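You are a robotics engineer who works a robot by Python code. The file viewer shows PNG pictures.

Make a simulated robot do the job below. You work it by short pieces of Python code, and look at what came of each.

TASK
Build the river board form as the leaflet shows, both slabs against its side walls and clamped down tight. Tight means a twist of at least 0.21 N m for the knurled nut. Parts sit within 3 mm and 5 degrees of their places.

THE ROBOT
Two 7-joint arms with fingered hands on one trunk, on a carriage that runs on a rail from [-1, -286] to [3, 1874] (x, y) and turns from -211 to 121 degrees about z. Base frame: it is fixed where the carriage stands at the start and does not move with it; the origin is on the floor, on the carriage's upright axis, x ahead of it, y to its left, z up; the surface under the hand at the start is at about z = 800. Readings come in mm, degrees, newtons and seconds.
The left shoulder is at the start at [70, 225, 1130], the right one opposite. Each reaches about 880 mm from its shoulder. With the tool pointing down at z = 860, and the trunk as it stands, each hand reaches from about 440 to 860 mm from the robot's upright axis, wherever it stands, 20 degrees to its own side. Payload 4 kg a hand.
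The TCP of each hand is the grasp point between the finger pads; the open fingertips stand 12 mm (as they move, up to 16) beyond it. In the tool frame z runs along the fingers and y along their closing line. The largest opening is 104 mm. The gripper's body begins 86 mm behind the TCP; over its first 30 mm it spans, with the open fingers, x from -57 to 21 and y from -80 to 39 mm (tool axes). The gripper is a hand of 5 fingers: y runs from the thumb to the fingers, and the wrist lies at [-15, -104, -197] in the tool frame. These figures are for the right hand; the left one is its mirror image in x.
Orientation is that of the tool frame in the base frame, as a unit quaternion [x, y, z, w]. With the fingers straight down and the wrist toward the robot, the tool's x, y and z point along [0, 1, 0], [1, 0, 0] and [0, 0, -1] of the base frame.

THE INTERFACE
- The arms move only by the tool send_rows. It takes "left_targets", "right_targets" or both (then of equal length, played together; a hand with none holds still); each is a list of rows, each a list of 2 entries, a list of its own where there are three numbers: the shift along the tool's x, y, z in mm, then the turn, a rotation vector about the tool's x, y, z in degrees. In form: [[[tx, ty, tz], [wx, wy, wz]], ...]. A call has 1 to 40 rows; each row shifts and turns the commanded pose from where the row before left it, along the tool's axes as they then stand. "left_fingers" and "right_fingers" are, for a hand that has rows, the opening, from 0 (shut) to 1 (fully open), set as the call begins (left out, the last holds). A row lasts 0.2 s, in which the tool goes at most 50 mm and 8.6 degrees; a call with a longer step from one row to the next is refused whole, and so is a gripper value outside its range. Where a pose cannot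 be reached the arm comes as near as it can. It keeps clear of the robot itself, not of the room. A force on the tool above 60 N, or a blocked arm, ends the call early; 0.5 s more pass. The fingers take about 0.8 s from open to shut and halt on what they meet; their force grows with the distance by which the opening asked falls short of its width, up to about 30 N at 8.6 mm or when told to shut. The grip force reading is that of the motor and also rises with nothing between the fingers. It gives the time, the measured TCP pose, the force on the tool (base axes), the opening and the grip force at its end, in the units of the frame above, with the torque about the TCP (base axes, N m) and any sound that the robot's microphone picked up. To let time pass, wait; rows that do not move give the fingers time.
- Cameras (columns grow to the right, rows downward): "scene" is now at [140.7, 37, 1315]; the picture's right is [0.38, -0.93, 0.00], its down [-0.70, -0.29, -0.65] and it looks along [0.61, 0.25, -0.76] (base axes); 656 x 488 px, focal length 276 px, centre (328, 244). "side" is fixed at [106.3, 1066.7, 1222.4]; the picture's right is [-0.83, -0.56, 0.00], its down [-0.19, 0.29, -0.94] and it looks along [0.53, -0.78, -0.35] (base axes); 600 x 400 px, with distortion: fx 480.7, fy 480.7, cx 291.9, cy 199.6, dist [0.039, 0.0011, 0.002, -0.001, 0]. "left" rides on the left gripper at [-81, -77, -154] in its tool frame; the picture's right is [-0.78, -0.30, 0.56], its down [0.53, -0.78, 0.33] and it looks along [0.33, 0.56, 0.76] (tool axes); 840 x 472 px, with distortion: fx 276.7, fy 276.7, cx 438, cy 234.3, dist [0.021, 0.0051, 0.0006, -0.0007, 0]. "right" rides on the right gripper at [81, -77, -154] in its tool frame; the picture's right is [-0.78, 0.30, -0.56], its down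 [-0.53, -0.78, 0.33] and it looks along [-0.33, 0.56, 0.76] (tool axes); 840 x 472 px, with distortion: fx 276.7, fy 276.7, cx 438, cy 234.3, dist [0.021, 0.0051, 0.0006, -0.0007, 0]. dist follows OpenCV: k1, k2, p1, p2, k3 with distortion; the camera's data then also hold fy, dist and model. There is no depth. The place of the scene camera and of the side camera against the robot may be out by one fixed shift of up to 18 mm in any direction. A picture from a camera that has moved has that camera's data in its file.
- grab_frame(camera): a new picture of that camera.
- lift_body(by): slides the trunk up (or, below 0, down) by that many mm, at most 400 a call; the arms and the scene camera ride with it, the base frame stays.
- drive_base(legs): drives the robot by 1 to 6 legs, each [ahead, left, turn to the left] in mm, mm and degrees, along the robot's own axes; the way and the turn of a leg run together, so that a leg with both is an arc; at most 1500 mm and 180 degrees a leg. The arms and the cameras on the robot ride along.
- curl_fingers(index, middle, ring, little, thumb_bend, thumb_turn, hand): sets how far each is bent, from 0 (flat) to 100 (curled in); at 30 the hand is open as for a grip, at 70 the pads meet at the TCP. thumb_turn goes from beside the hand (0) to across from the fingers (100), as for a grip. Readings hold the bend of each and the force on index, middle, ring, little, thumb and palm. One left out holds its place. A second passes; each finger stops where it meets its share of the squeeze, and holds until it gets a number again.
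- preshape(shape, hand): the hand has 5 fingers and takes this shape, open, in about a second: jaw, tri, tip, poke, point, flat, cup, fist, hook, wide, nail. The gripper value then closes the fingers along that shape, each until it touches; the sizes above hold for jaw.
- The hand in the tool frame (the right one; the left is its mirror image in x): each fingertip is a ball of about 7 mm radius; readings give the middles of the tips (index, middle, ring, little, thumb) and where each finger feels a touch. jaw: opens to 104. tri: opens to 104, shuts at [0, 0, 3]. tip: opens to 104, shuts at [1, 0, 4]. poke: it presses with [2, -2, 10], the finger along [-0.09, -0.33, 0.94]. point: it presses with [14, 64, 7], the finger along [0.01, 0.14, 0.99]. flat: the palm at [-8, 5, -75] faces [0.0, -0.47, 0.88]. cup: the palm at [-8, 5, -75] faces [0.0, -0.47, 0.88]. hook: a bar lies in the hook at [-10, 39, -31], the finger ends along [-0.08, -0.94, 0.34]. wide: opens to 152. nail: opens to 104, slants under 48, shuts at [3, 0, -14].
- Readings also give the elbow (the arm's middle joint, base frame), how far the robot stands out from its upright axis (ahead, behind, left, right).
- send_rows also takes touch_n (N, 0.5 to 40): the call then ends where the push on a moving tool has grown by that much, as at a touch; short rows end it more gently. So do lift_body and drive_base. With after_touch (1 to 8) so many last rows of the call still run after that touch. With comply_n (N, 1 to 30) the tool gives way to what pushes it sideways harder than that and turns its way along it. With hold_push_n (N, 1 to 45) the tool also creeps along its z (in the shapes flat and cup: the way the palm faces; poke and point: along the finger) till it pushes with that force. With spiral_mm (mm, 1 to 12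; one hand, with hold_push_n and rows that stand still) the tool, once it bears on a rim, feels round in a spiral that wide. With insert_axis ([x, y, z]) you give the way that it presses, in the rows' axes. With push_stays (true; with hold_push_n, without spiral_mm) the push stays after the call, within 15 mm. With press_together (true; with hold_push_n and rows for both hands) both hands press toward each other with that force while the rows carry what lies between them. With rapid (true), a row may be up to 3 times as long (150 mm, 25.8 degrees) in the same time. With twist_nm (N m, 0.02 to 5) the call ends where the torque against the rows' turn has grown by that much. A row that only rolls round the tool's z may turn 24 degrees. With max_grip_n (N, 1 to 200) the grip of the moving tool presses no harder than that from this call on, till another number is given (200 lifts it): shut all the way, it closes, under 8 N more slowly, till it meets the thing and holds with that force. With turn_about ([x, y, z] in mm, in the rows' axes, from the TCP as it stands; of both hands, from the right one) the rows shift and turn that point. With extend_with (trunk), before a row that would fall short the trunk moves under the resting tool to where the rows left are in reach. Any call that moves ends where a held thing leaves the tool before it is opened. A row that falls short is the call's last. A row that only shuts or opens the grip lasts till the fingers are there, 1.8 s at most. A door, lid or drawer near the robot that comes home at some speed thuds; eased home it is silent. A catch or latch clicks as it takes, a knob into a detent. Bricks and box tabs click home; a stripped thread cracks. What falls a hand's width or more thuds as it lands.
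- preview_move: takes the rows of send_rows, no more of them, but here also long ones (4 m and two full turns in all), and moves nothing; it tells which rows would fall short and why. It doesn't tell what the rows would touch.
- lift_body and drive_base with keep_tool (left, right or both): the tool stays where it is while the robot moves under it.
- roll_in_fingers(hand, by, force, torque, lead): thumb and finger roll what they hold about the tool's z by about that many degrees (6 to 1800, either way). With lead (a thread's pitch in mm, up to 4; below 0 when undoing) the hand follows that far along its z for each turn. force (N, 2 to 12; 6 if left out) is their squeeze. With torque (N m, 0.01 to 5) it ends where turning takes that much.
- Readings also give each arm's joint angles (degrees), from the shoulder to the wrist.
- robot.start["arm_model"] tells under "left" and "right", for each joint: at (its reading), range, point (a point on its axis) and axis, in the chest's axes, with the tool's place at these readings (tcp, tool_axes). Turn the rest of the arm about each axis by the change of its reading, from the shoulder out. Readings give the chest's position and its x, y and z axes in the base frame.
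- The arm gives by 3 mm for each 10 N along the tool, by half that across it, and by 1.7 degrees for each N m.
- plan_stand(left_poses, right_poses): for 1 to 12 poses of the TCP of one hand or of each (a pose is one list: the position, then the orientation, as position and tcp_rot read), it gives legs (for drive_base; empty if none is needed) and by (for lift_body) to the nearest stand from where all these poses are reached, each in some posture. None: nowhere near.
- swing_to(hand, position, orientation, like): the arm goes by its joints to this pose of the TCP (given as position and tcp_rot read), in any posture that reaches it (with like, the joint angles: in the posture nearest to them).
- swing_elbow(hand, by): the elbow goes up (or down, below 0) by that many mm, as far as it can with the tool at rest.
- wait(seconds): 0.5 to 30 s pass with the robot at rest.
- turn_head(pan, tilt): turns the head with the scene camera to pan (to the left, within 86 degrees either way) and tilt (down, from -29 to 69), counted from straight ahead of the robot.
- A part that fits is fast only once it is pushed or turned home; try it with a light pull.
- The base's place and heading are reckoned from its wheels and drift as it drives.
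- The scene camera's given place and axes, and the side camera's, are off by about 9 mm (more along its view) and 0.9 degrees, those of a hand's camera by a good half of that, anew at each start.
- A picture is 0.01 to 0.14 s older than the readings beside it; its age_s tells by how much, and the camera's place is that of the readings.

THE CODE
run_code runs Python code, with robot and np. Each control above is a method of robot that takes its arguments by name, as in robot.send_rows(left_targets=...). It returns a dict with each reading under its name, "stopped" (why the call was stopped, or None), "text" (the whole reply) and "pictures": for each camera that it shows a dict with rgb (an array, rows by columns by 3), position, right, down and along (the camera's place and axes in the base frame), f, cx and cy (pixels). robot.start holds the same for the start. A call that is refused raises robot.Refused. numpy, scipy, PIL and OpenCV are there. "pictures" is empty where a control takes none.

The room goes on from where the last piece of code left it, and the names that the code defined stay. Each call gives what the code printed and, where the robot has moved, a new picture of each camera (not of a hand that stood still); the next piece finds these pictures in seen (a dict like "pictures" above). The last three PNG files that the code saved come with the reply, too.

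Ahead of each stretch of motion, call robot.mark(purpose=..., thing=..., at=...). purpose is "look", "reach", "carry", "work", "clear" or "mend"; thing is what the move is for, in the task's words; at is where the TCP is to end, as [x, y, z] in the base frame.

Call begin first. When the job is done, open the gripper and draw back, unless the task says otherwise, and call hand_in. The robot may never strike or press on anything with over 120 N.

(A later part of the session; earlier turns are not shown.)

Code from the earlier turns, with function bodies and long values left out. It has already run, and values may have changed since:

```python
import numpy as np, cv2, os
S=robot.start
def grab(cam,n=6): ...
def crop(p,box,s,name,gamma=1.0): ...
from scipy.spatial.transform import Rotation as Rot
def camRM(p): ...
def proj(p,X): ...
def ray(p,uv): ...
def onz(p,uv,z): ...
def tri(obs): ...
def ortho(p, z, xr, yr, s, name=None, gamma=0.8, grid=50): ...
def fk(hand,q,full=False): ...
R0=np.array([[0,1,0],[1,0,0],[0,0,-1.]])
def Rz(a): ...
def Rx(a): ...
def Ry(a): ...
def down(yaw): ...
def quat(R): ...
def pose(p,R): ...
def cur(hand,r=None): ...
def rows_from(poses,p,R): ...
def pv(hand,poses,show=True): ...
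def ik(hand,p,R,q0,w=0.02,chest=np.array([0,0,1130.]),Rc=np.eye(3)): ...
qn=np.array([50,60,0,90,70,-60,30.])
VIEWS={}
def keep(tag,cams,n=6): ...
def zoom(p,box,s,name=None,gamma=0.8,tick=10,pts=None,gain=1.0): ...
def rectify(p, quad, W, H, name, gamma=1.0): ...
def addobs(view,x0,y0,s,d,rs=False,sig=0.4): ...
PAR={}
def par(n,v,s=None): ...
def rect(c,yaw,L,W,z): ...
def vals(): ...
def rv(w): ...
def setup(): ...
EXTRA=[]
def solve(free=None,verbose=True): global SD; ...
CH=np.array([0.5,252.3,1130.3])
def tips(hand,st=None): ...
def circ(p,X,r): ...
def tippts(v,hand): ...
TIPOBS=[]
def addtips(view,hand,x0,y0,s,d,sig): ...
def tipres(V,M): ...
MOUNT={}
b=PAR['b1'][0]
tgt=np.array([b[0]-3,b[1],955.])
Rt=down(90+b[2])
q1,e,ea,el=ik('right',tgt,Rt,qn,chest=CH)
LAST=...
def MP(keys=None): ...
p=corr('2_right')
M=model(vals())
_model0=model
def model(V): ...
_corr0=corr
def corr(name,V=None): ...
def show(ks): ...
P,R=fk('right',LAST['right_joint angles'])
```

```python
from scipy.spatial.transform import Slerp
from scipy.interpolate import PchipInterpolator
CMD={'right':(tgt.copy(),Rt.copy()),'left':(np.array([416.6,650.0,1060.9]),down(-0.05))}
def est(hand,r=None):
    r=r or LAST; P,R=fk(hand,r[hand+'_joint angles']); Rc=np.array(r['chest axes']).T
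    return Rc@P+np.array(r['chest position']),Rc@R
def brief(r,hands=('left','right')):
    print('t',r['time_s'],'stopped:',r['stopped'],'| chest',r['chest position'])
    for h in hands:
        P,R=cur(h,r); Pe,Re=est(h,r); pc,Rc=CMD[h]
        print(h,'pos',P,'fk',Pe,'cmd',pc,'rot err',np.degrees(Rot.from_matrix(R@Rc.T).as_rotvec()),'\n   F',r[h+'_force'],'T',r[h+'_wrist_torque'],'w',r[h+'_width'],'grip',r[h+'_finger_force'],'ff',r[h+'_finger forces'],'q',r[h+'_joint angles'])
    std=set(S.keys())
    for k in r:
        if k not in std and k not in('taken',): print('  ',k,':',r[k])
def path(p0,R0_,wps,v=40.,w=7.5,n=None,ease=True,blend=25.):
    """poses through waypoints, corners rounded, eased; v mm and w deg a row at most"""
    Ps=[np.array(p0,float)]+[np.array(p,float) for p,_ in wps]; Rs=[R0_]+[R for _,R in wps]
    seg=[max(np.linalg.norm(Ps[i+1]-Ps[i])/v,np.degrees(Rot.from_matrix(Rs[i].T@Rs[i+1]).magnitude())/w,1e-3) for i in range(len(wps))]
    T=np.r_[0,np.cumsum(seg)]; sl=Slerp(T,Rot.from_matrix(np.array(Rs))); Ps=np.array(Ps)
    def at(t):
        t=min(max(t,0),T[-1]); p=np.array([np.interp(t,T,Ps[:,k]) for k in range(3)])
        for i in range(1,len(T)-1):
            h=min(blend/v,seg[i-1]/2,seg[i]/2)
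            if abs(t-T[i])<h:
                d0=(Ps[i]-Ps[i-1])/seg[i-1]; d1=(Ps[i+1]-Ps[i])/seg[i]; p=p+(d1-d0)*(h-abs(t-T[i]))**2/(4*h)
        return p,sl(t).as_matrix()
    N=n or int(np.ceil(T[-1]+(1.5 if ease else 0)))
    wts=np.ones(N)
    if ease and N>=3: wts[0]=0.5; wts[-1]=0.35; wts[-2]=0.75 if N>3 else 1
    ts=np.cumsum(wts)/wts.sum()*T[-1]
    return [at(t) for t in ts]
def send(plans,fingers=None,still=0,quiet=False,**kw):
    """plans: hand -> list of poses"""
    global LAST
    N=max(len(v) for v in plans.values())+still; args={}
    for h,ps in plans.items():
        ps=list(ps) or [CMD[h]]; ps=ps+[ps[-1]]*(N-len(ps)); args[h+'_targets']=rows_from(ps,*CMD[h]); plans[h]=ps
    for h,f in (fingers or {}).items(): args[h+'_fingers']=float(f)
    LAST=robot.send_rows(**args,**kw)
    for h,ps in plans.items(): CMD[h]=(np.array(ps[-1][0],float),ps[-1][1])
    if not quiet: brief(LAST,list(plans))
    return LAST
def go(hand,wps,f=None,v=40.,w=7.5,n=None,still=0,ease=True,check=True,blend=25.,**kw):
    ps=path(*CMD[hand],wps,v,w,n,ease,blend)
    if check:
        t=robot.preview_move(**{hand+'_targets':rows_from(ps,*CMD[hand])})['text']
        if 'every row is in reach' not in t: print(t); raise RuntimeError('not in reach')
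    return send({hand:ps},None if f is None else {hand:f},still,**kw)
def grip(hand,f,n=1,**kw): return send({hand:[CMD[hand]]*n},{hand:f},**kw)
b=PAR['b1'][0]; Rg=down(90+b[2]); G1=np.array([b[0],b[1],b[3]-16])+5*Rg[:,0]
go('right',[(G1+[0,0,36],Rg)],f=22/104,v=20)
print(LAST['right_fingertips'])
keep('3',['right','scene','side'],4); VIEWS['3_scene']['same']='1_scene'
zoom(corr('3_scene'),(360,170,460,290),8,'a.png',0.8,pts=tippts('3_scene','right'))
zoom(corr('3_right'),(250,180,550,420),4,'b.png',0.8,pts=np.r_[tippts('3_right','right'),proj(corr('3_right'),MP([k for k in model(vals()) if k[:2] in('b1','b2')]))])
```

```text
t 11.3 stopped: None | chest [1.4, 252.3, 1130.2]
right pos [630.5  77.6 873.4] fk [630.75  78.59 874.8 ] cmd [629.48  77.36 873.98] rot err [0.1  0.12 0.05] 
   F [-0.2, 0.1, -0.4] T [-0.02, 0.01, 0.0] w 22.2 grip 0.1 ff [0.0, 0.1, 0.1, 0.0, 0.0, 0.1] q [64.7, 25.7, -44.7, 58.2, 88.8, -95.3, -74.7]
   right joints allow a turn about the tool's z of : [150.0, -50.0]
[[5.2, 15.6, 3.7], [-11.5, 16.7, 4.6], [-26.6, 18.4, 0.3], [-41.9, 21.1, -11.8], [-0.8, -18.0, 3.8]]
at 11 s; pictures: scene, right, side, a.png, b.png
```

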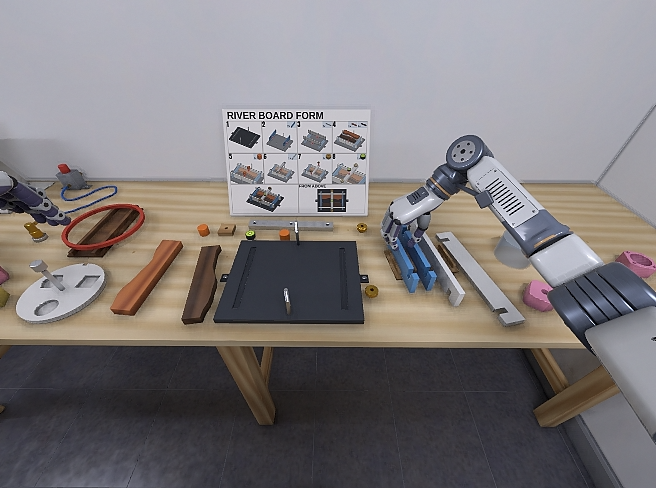

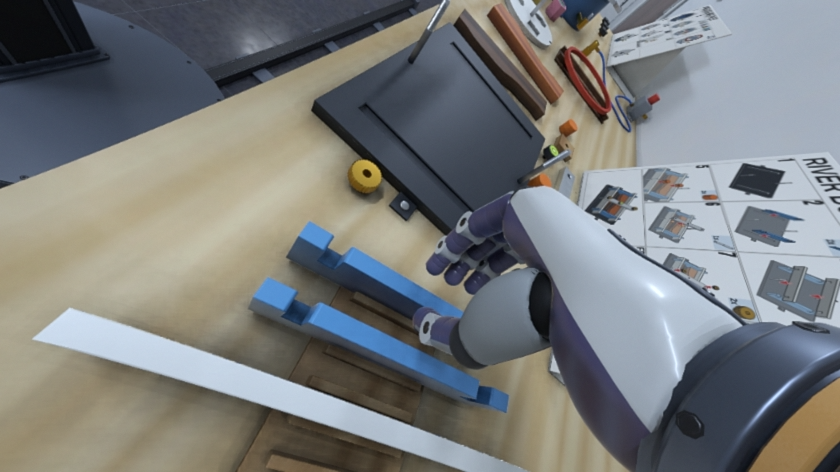

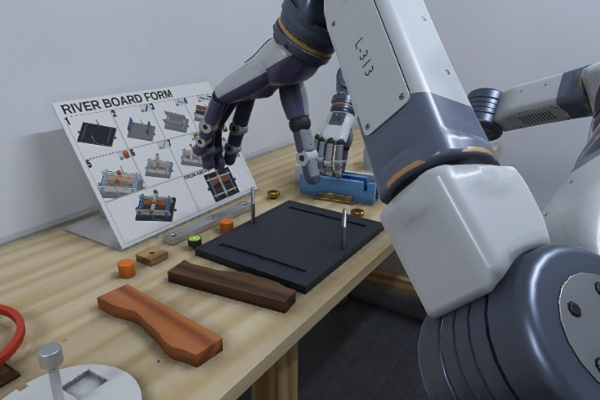

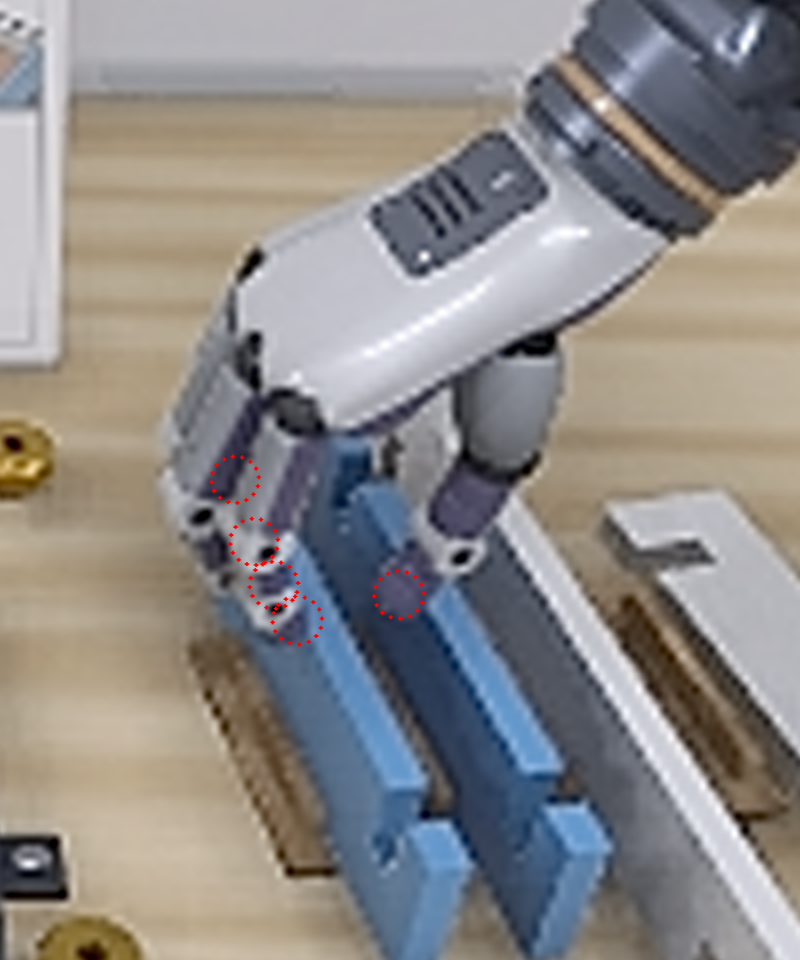

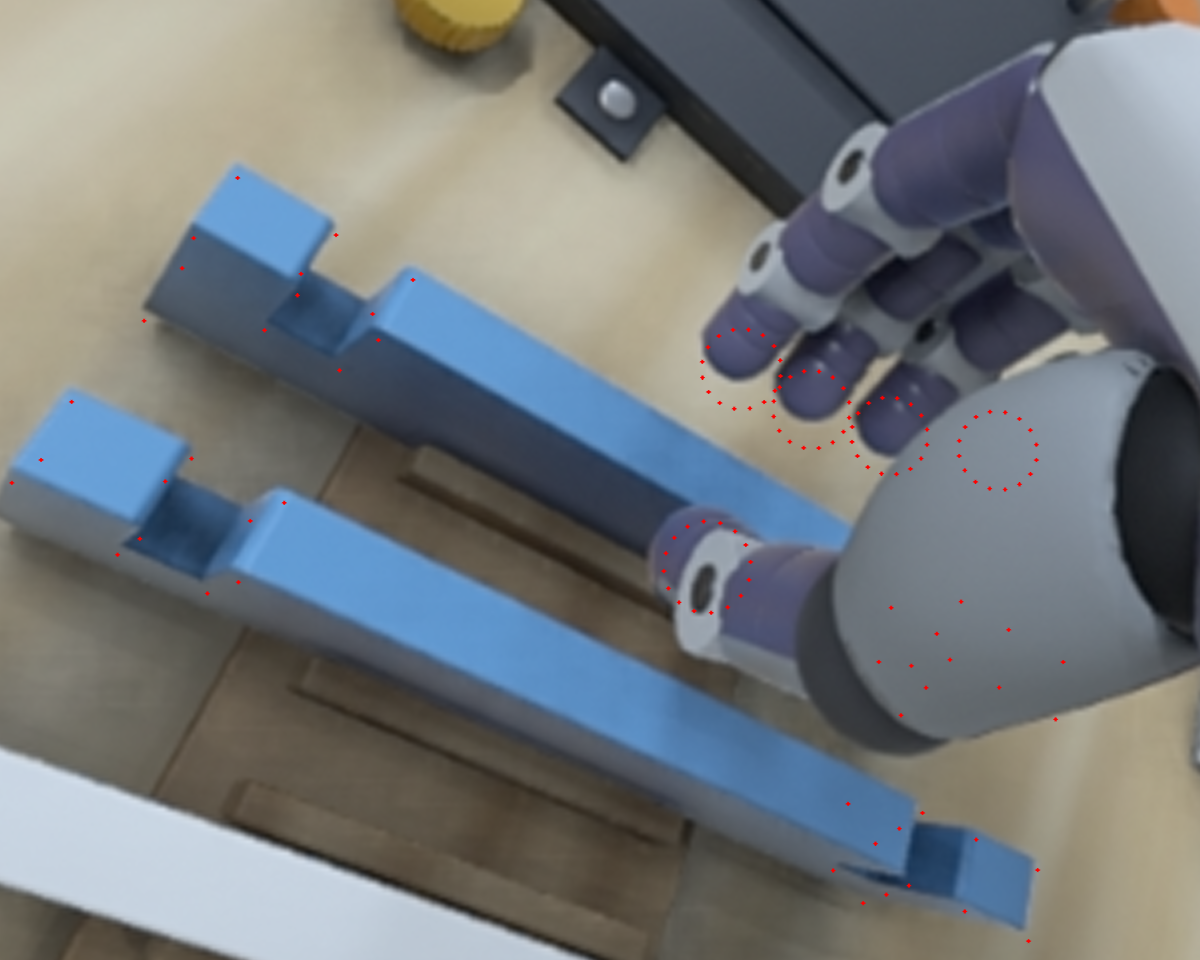

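```python
CHm=np.array([0.6,252.4,1130.4])
def toolest(hand,st,p=None,cmd=None):
    P,R=cur(hand,st); Pf,Rf=fk(hand,st[hand+'_joint angles'])
    ch=np.array(st['chest position']); ch=np.where(np.abs(ch-CHm)<1.6,0.75*CHm+0.25*ch,ch)
    Ps=[P,Pf+ch]; Rs=[R,Rf]
    if p is not None:
        Rc=camRM(p).T@MOUNT[hand][1]; U,_,Vt=np.linalg.svd(Rc); Rc=U@Vt; Rs+= [Rc,Rc]; Ps.append(np.array(p['given_position'] if 'given_position' in p else p['position'])-Rc@MOUNT[hand][0])
    return np.mean(Ps,0),Rot.from_matrix(np.array(Rs)).mean().as_matrix(),Ps
def fixview(name):
    p=VIEWS[name]; c=p['cam']
    if c in('left','right') and 'given_position' not in p:
        P,R,Ps=toolest(c,p['state'],p); p['given_position']=p['position']; p['tool']=(P,R)
        p['position']=P+R@MOUNT[c][0]; p['right'],p['down'],p['along']=MOUNT[c][1]@R.T
        return Ps
for k in VIEWS:
    Ps=fixview(k)
    if Ps is not None: print(k,np.array(Ps).ravel())
def keep(tag,cams,n=4):
    for c in cams:
        p=grab(c,n); p['cam']=c; p['state']={k:v for k,v in LAST.items() if k not in('pictures','arm_model','text')}
        VIEWS[tag+'_'+c]=p; fixview(tag+'_'+c)
        if c=='scene': p['same']='1_scene'
for k in PAR:
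    if k.startswith('v_') and not k.endswith('scene'): PAR[k][2]=np.array([.6,.6,.6,.06,.06,.06])
addobs('3_right',250,180,4,dict(b1NL=(238,163),b1NR=(193,223),b1nNoL=(336,220),b1nNoR=(295,277),b1nNiL=(411,265),b1nNiR=(375,327),b1NRb=(143,306),b1nNoRb=(266,317),b1nNiRb=(336,355),b2NL=(70,387),b2NR=(11,467),b2nNoL=(191,444),b2nNoR=(136,521),b2nNiL=(281,487),b2nNiR=(231,570),b2nNoRb=(120,543),b2nNiRb=(202,578),b2FL=(1034,859),b2FR=(1025,929),b2nFiL=(916,801),b2nFiR=(905,875),b2nFoL=(969,828),sR=(618,97)))
addtips('3_right','right',250,180,4,{0:(740,343),1:(812,385),2:(892,421),4:(698,556)},1.5)
addtips('3_scene','right',360,170,8,{4:(402,592)},0.8)
par('v_3_right',np.zeros(6),[.6,.6,.6,.06,.06,.06])
solve(); show(['m_right','v_3_right','v_2_right','plate','zt','b1','b2','bdim','bnotch']); print(tipres(vals(),None).round(1))
def toolfit(name):
    p=corr(name); c=p['cam']; V=vals(); e=V.get('v_'+name,np.zeros(6)); P,R=VIEWS[name]['tool']
    Rn=rv(e[3:])@R; cam=P+R@MOUNT[c][0]+e[:3]
    return cam-Rn@MOUNT[c][0],Rn
P,R=toolfit('3_right'); print('tool',P,'cmd',CMD['right'][0])
X,e=tri([(corr('3_scene'),(360+461/8,170+557/8)),(corr('3_right'),(250+704/4,180+589/4))]); print('thumb joint',R.T@(X-P),e)
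X,e=tri([(corr('3_scene'),(360+275/8,170+609/8)),(corr('3_right'),(250+760/4,180+257/4))]); print('index dip',R.T@(X-P),e)
X,e=tri([(corr('3_scene'),(360+266/8,170+554/8)),(corr('3_right'),(250+851/4,180+169/4))]); print('index pip',R.T@(X-P),e)
for nm in('b1','b2'): print(nm,R.T@(PAR[nm][0][[0,1,3]]-P))
```

```text
0_left [ 414.9   397.8  1061.1   416.49  397.83 1060.9   417.43  396.78 1059.91]
0_right [ 550.9   -74.2  1167.9   552.72  -73.92 1168.18  552.28  -73.72 1168.3 ]
1_left [ 416.7   651.   1060.6   416.55  650.04 1061.12  417.57  650.52 1060.09]
1_right [ 553.4   178.9  1167.1   552.57  177.88 1168.38  552.22  178.22 1168.4 ]
2_right [632.1   78.2  954.9  631.97  78.36 955.41 632.38  78.39 955.93]
3_right [630.5   77.6  873.4  630.13  78.6  874.95 628.69  78.96 874.83]
1_right rms 0.51 [('spA', 1.4), ('b1NL', 1.2), ('w2nNoL', 1.4)]
1_left rms 0.45 []
0_left rms 0.76 [('pNL', 1.6), ('stFt', 2.5), ('b1nNoR', 1.6), ('b1nNiL', 1.5), ('b1nFiL', 1.7)]
1_scene rms 0.4 [('b1NL', 1.1)]
0_right rms 0.51 [('b2NL', 1.0), ('w1NL', 1.0), ('w2nFoL', 1.2)]
0_scene rms 0.48 [('rNR', 1.1), ('stFt', 1.4)]
0_side rms 0.27 []
2_right rms 0.45 []
3_right rms 0.56 [('b1nNoR', 1.0), ('b2nNiR', 1.2), ('b2nNoRb', 1.1)]
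m_right [-1.18 -4.5   2.26 -0.56  0.43 -0.14] +- [0.39 0.44 0.62 0.07 0.06 0.08]
v_3_right [ 0.13 -0.3  -0.14 -0.03 -0.02  0.03] +- [0.4  0.42 0.43 0.06 0.06 0.05]
v_2_right [ 0.05  0.04 -0.02 -0.    0.01  0.01] +- [0.41 0.42 0.38 0.05 0.05 0.04]
plate [585.81 333.6   -0.08 813.54] +- [0.48 0.42 0.09 0.64]
zt [799.49] +- [0.97]
b1 [634.18  78.27   9.44 853.96] +- [0.51 0.42 0.11 0.64]
b2 [640.68  38.85   9.5  854.19] +- [0.54 0.44 0.11 0.67]
bdim [188.94  11.85] +- [0.38 0.08]
bnotch [63.94 77.65 21.54 47.84] +- [0.15 0.18 0.36 0.54]
[ 0.2 -1.5  0.2 -0.6  0.6  0.6 -0.5 -1.7 -0.1  1.1  0.2  0.2  0.3  0.3 -0.7 -1.3 -0.2  0.3 -0.  -0.4 -0.1  0.7  0.3  0.2 -0.6 -0.2 -0.3 -0.5 -1.1  0.1 -0.1
 -0.7  1.3  0.4  0.5  0.5  0.1  1.5 -0.2  1.4 -0.5 -0.2  1.5 -1.3 -0.6  0.3]
tool [629.91  78.04 874.23] cmd [629.48  77.36 873.98]
thumb joint [  7.61 -29.77 -15.67] [array([0.1 , 0.15]), array([ 0.72, -0.06])]
index dip [13.31 26.73 -8.52] [array([0.12, 0.23]), array([ 0.85, -0.03])]
index pip [ 15.08  34.15 -32.1 ] [array([0.08, 0.19]), array([ 0.73, -0.01])]
b1 [-4.26 -0.49 20.27]
b2 [ -4.15 -40.45  20.02]
at 11 s; pictures: none, as the robot has not moved
```

```python
b=PAR['b1'][0]; Rg=down(90+b[2]); G1=np.array([b[0],b[1],b[3]-8.5])+5*Rg[:,0]
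go('right',[(G1+1.0*Rg[:,1]+[0,0,18],Rg),(G1+1.0*Rg[:,1],Rg)],v=8,touch_n=4)
if LAST['stopped'] is None:
    send({'right':[(G1-0.4*Rg[:,1],Rg)]*3},{'right':0.0})
print(LAST['right_fingertips'])
```

```text
t 13.1 stopped: None | chest [1.4, 252.3, 1130.2]
right pos [629.6  77.9 845.4] fk [629.88  79.09 846.7 ] cmd [629.09  78.44 845.46] rot err [0.1  0.12 0.08] 
   F [0.2, 0.4, -0.1] T [0.04, -0.01, 0.0] w 22.1 grip 0.0 ff [0.0, 0.0, 0.0, 0.1, 0.1, 0.0] q [62.4, 25.3, -44.9, 57.2, 87.8, -93.3, -76.9]
   right joints allow a turn about the tool's z of : [250.0, -50.0]
t 14.1 stopped: None | chest [1.5, 252.3, 1130.2]
right pos [629.2  78.5 846.2] fk [629.74  77.75 846.4 ] cmd [629.32  77.06 845.46] rot err [0.1  0.12 0.19] 
   F [0.6, 1.7, 1.0] T [0.04, 0.01, -0.01] w 8.0 grip 15.7 ff [0.0, 2.4, 0.0, 0.5, 1.8, 0.1] q [62.4, 25.4, -44.9, 57.1, 87.9, -93.4, -77.1]
   left_mean force : [0.04, -0.15, 0.08]
   right_mean force : [0.12, 0.67, 0.29]
   right_touch : [None, [-10.8, 4.0, 5.5], None, [-43.1, 1.6, -9.6], [0.5, -9.7, 3.1]]
   right joints allow a turn about the tool's z of : [250.0, -50.0]
[[6.0, 10.2, 4.0], [-11.2, 8.7, 5.0], [-27.5, 9.8, -0.3], [-42.8, 6.8, -11.3], [-0.3, -15.7, 3.7]]
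at 14 s; pictures: scene, right, side
```

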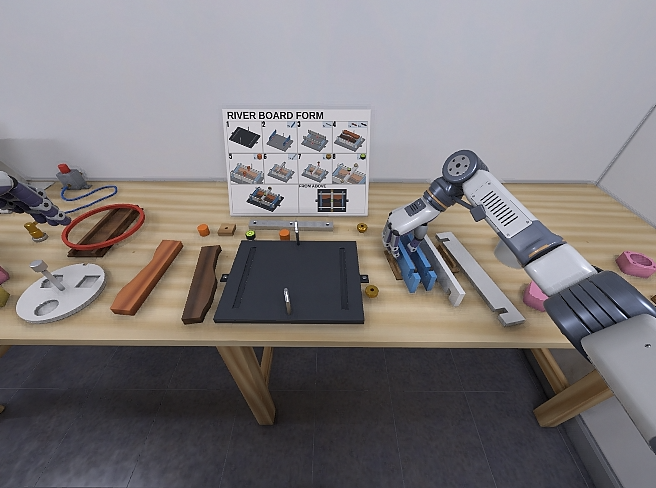

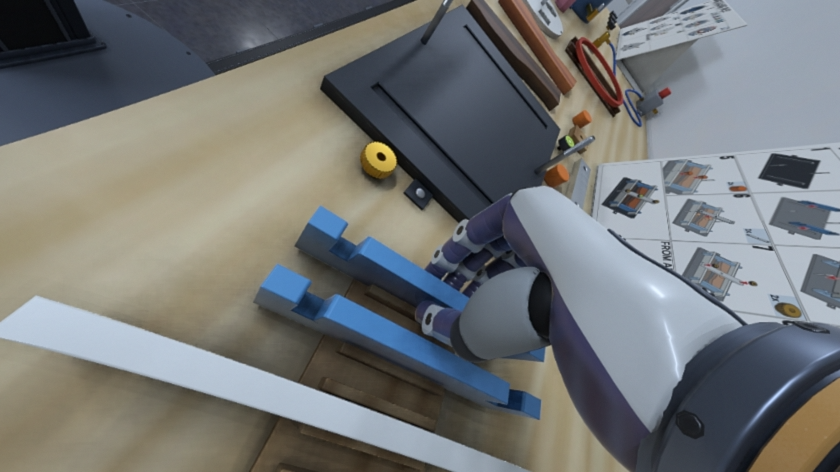

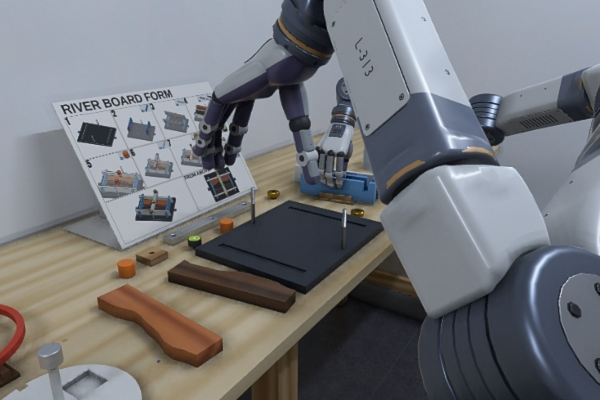

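```python
LAST=robot.wait(seconds=0.5); brief(LAST,['right']); print(LAST['right_fingertips'])
keep('4',['right','scene'])
zoom(corr('4_right'),(250,180,560,430),4,'b.png',0.8,pts=np.r_[tippts('4_right','right'),proj(corr('4_right'),MP([k for k in model(vals()) if k[:2] in('b1','b2')]))])
zoom(corr('4_scene'),(360,180,460,300),8,'a.png',0.8)
```

```text
t 14.6 stopped: None | chest [1.5, 252.4, 1130.2]
right pos [629.2  78.7 846.1] fk [629.88  77.4  846.1 ] cmd [629.32  77.06 845.46] rot err [0.  0.  0.2] 
   F [-1.0, 1.2, 0.1] T [0.02, 0.02, 0.14] w 3.1 grip 30.1 ff [17.3, 7.4, 2.0, 2.7, 28.5, 0.1] q [62.4, 25.4, -44.9, 57.0, 87.9, -93.4, -77.2]
   left_mean force : [0.03, 0.19, 0.17]
   right_mean force : [-0.02, 1.04, 0.13]
   right_touch : [[6.7, 4.0, 4.9], [-10.1, 3.3, 4.2], [-26.8, 3.2, -1.1], [-43.0, 2.7, -9.4], [0.7, -7.4, 2.1]]
[[7.3, 8.4, 4.0], [-9.9, 8.0, 3.8], [-27.4, 8.4, -1.4], [-42.8, 5.8, -11.4], [1.2, -13.2, 3.0]]
at 15 s; pictures: scene, right, side, b.png, a.png
```

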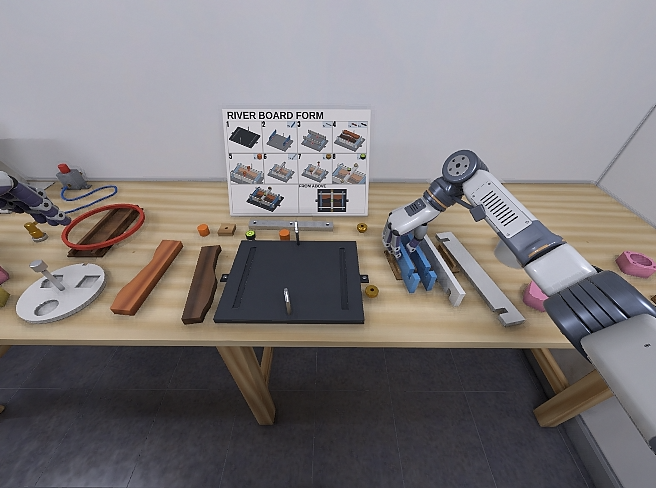

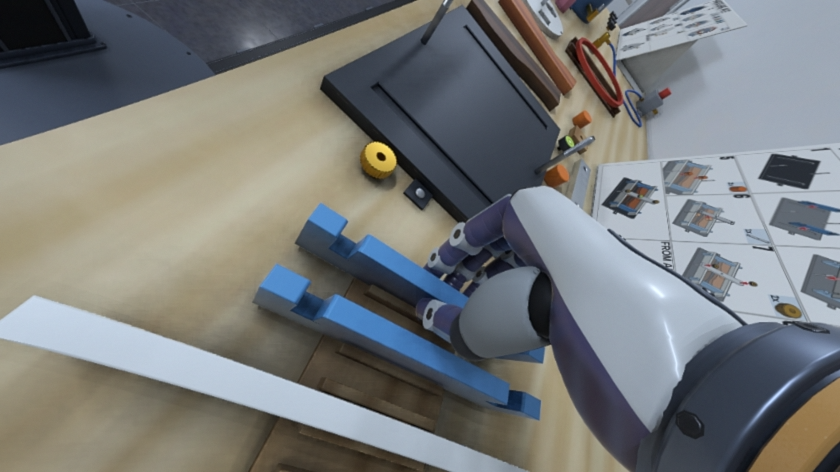

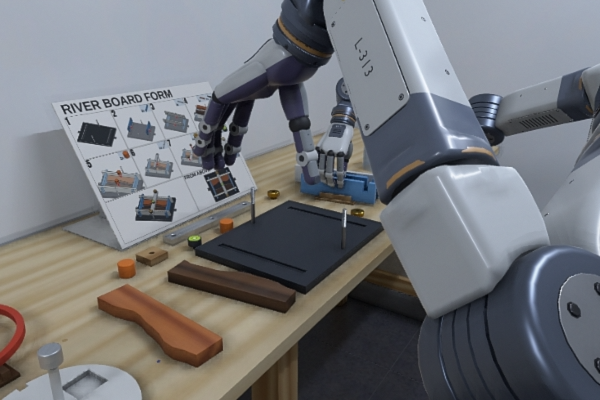

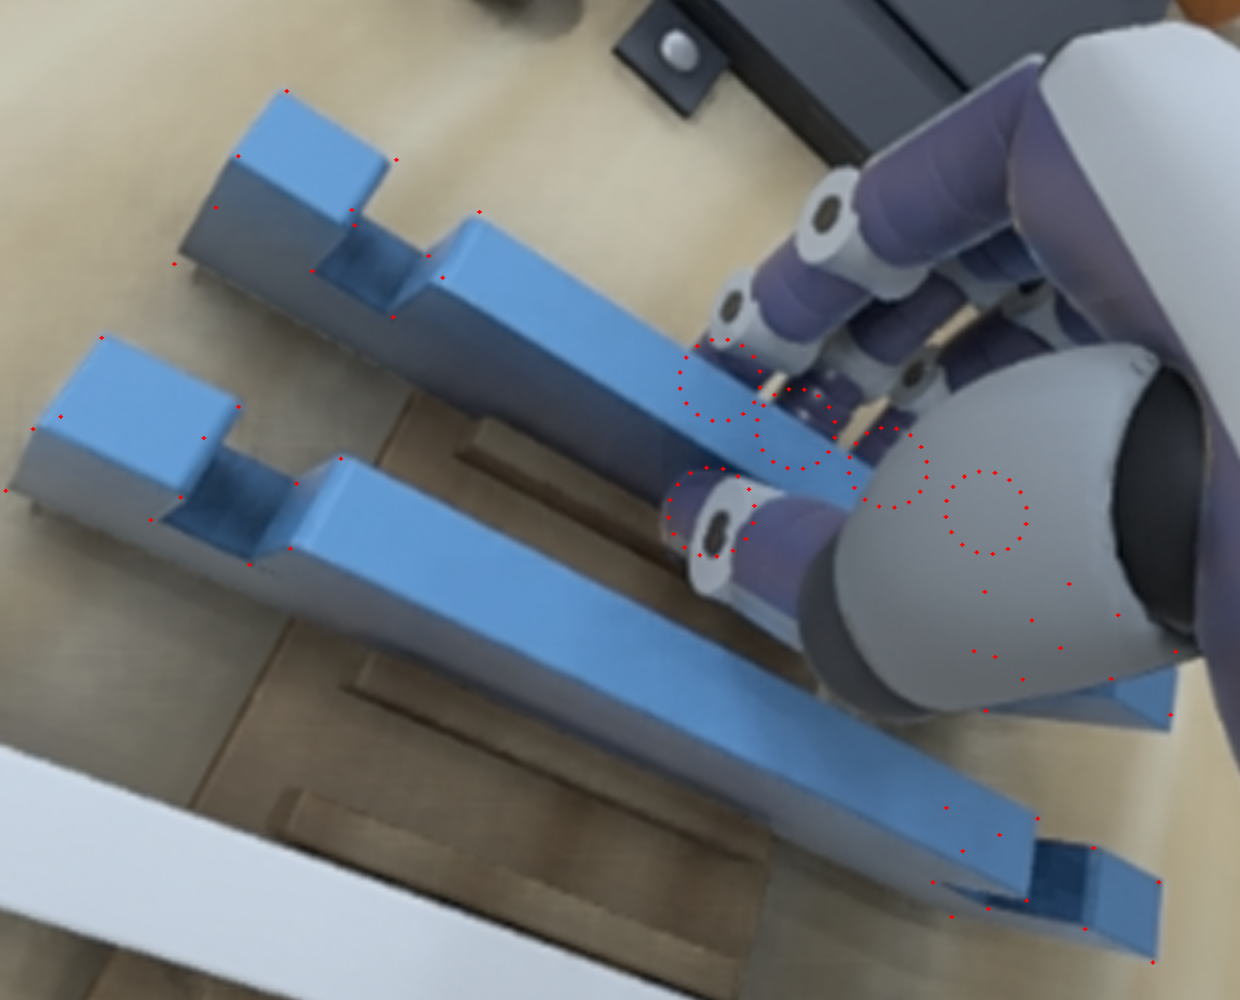

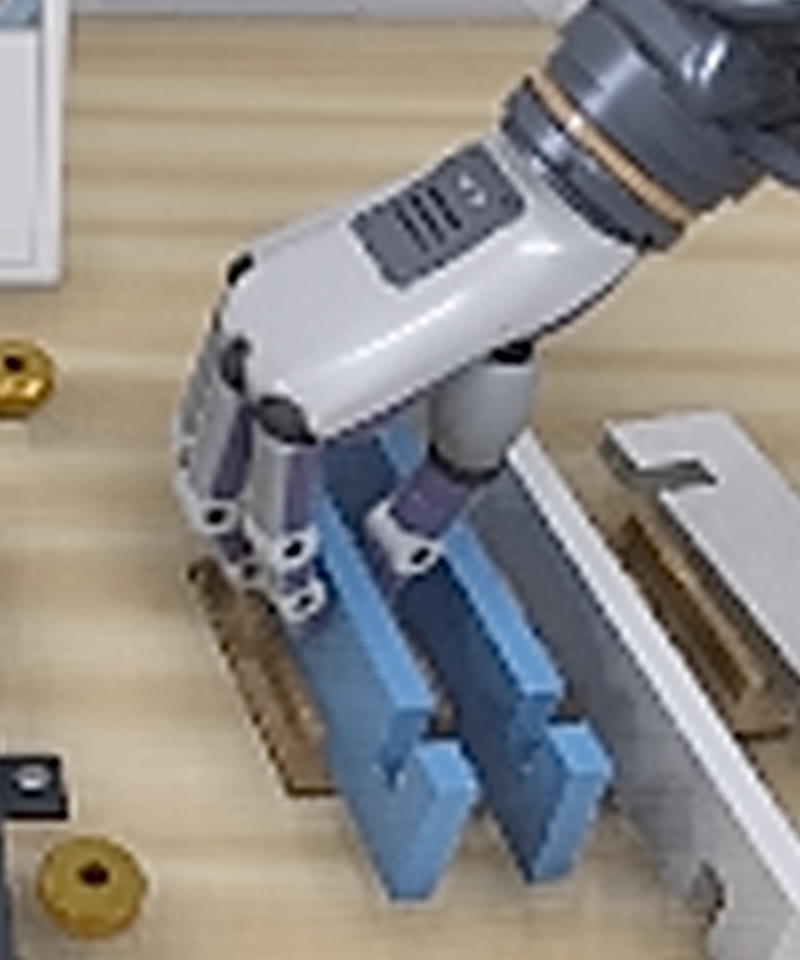

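```python
pl=PAR['plate'][0]; PC=np.array([pl[0],pl[1],pl[3]]); PY=pl[2]; RPl=Rz(PY)
gL=PC+RPl@[0,116,0]; gR=PC+RPl@[0,-116,0]
Rp=down(90+PY); H1=gL+5*Rp[:,0]+1.5*Rp[:,1]+[0,0,40+9]
robot.mark(purpose='carry',thing='end wall',at=[float(H1[0]),float(H1[1]),849.5])
p0,_=CMD['right']
ps=[(p0+[0,0,z],Rg) for z in(5,15,32)]
ps+=path(ps[-1][0],Rg,[(p0+[0,0,105],Rg),(np.r_[H1[:2],950]-[0,10,0],Rp),(H1+[0,0,25],Rp),(H1,Rp)],v=42,blend=45)
print(pv('right',ps,False)['text'])
send({'right':ps}); print(LAST['right_fingertips'])
keep('5',['right','scene','side'])
zoom(corr('5_right'),(250,150,600,430),4,'b.png',0.7,pts=proj(corr('5_right'),MP([k for k in model(vals()) if k[:2] in('gL','pF','pN')])))
zoom(corr('5_scene'),(200,200,320,330),8,'a.png',0.7)
```

```text
every row is in reach
right fingertips at the last pose, as now bent (base frame): [[575.0, 458.0, 858.0], [592.0, 458.0, 858.0], [609.0, 458.0, 863.0], [625.0, 456.0, 874.0], [581.0, 437.0, 859.0]]
t 18.8 stopped: None | chest [2.2, 252.8, 1130.8]
right pos [579.6 451.3 863.5] fk [581.53 451.1  863.72] cmd [580.96 451.1  862.54] rot err [ 0.23 -0.    0.08] 
   F [-0.8, -0.2, -1.7] T [-0.01, -0.03, -0.03] w 1.5 grip 30.2 ff [19.5, 7.7, 1.6, 0.5, 29.3, 0.1] q [77.9, -7.7, -80.4, 48.9, 96.8, -60.5, -40.5]
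   right_touch : [[6.0, 5.1, 4.7], [-9.6, 3.7, 2.9], [-27.2, 2.3, -1.3], [-41.5, 1.4, -10.4], [-0.1, -8.3, 3.2]]
   right joints allow a turn about the tool's z of : [100.0, -20.0]
[[5.9, 8.6, 5.2], [-9.9, 8.0, 3.8], [-27.0, 7.1, -0.9], [-42.8, 5.8, -11.4], [1.1, -12.0, 3.0]]
at 19 s; pictures: scene, right, side, b.png, a.png
```

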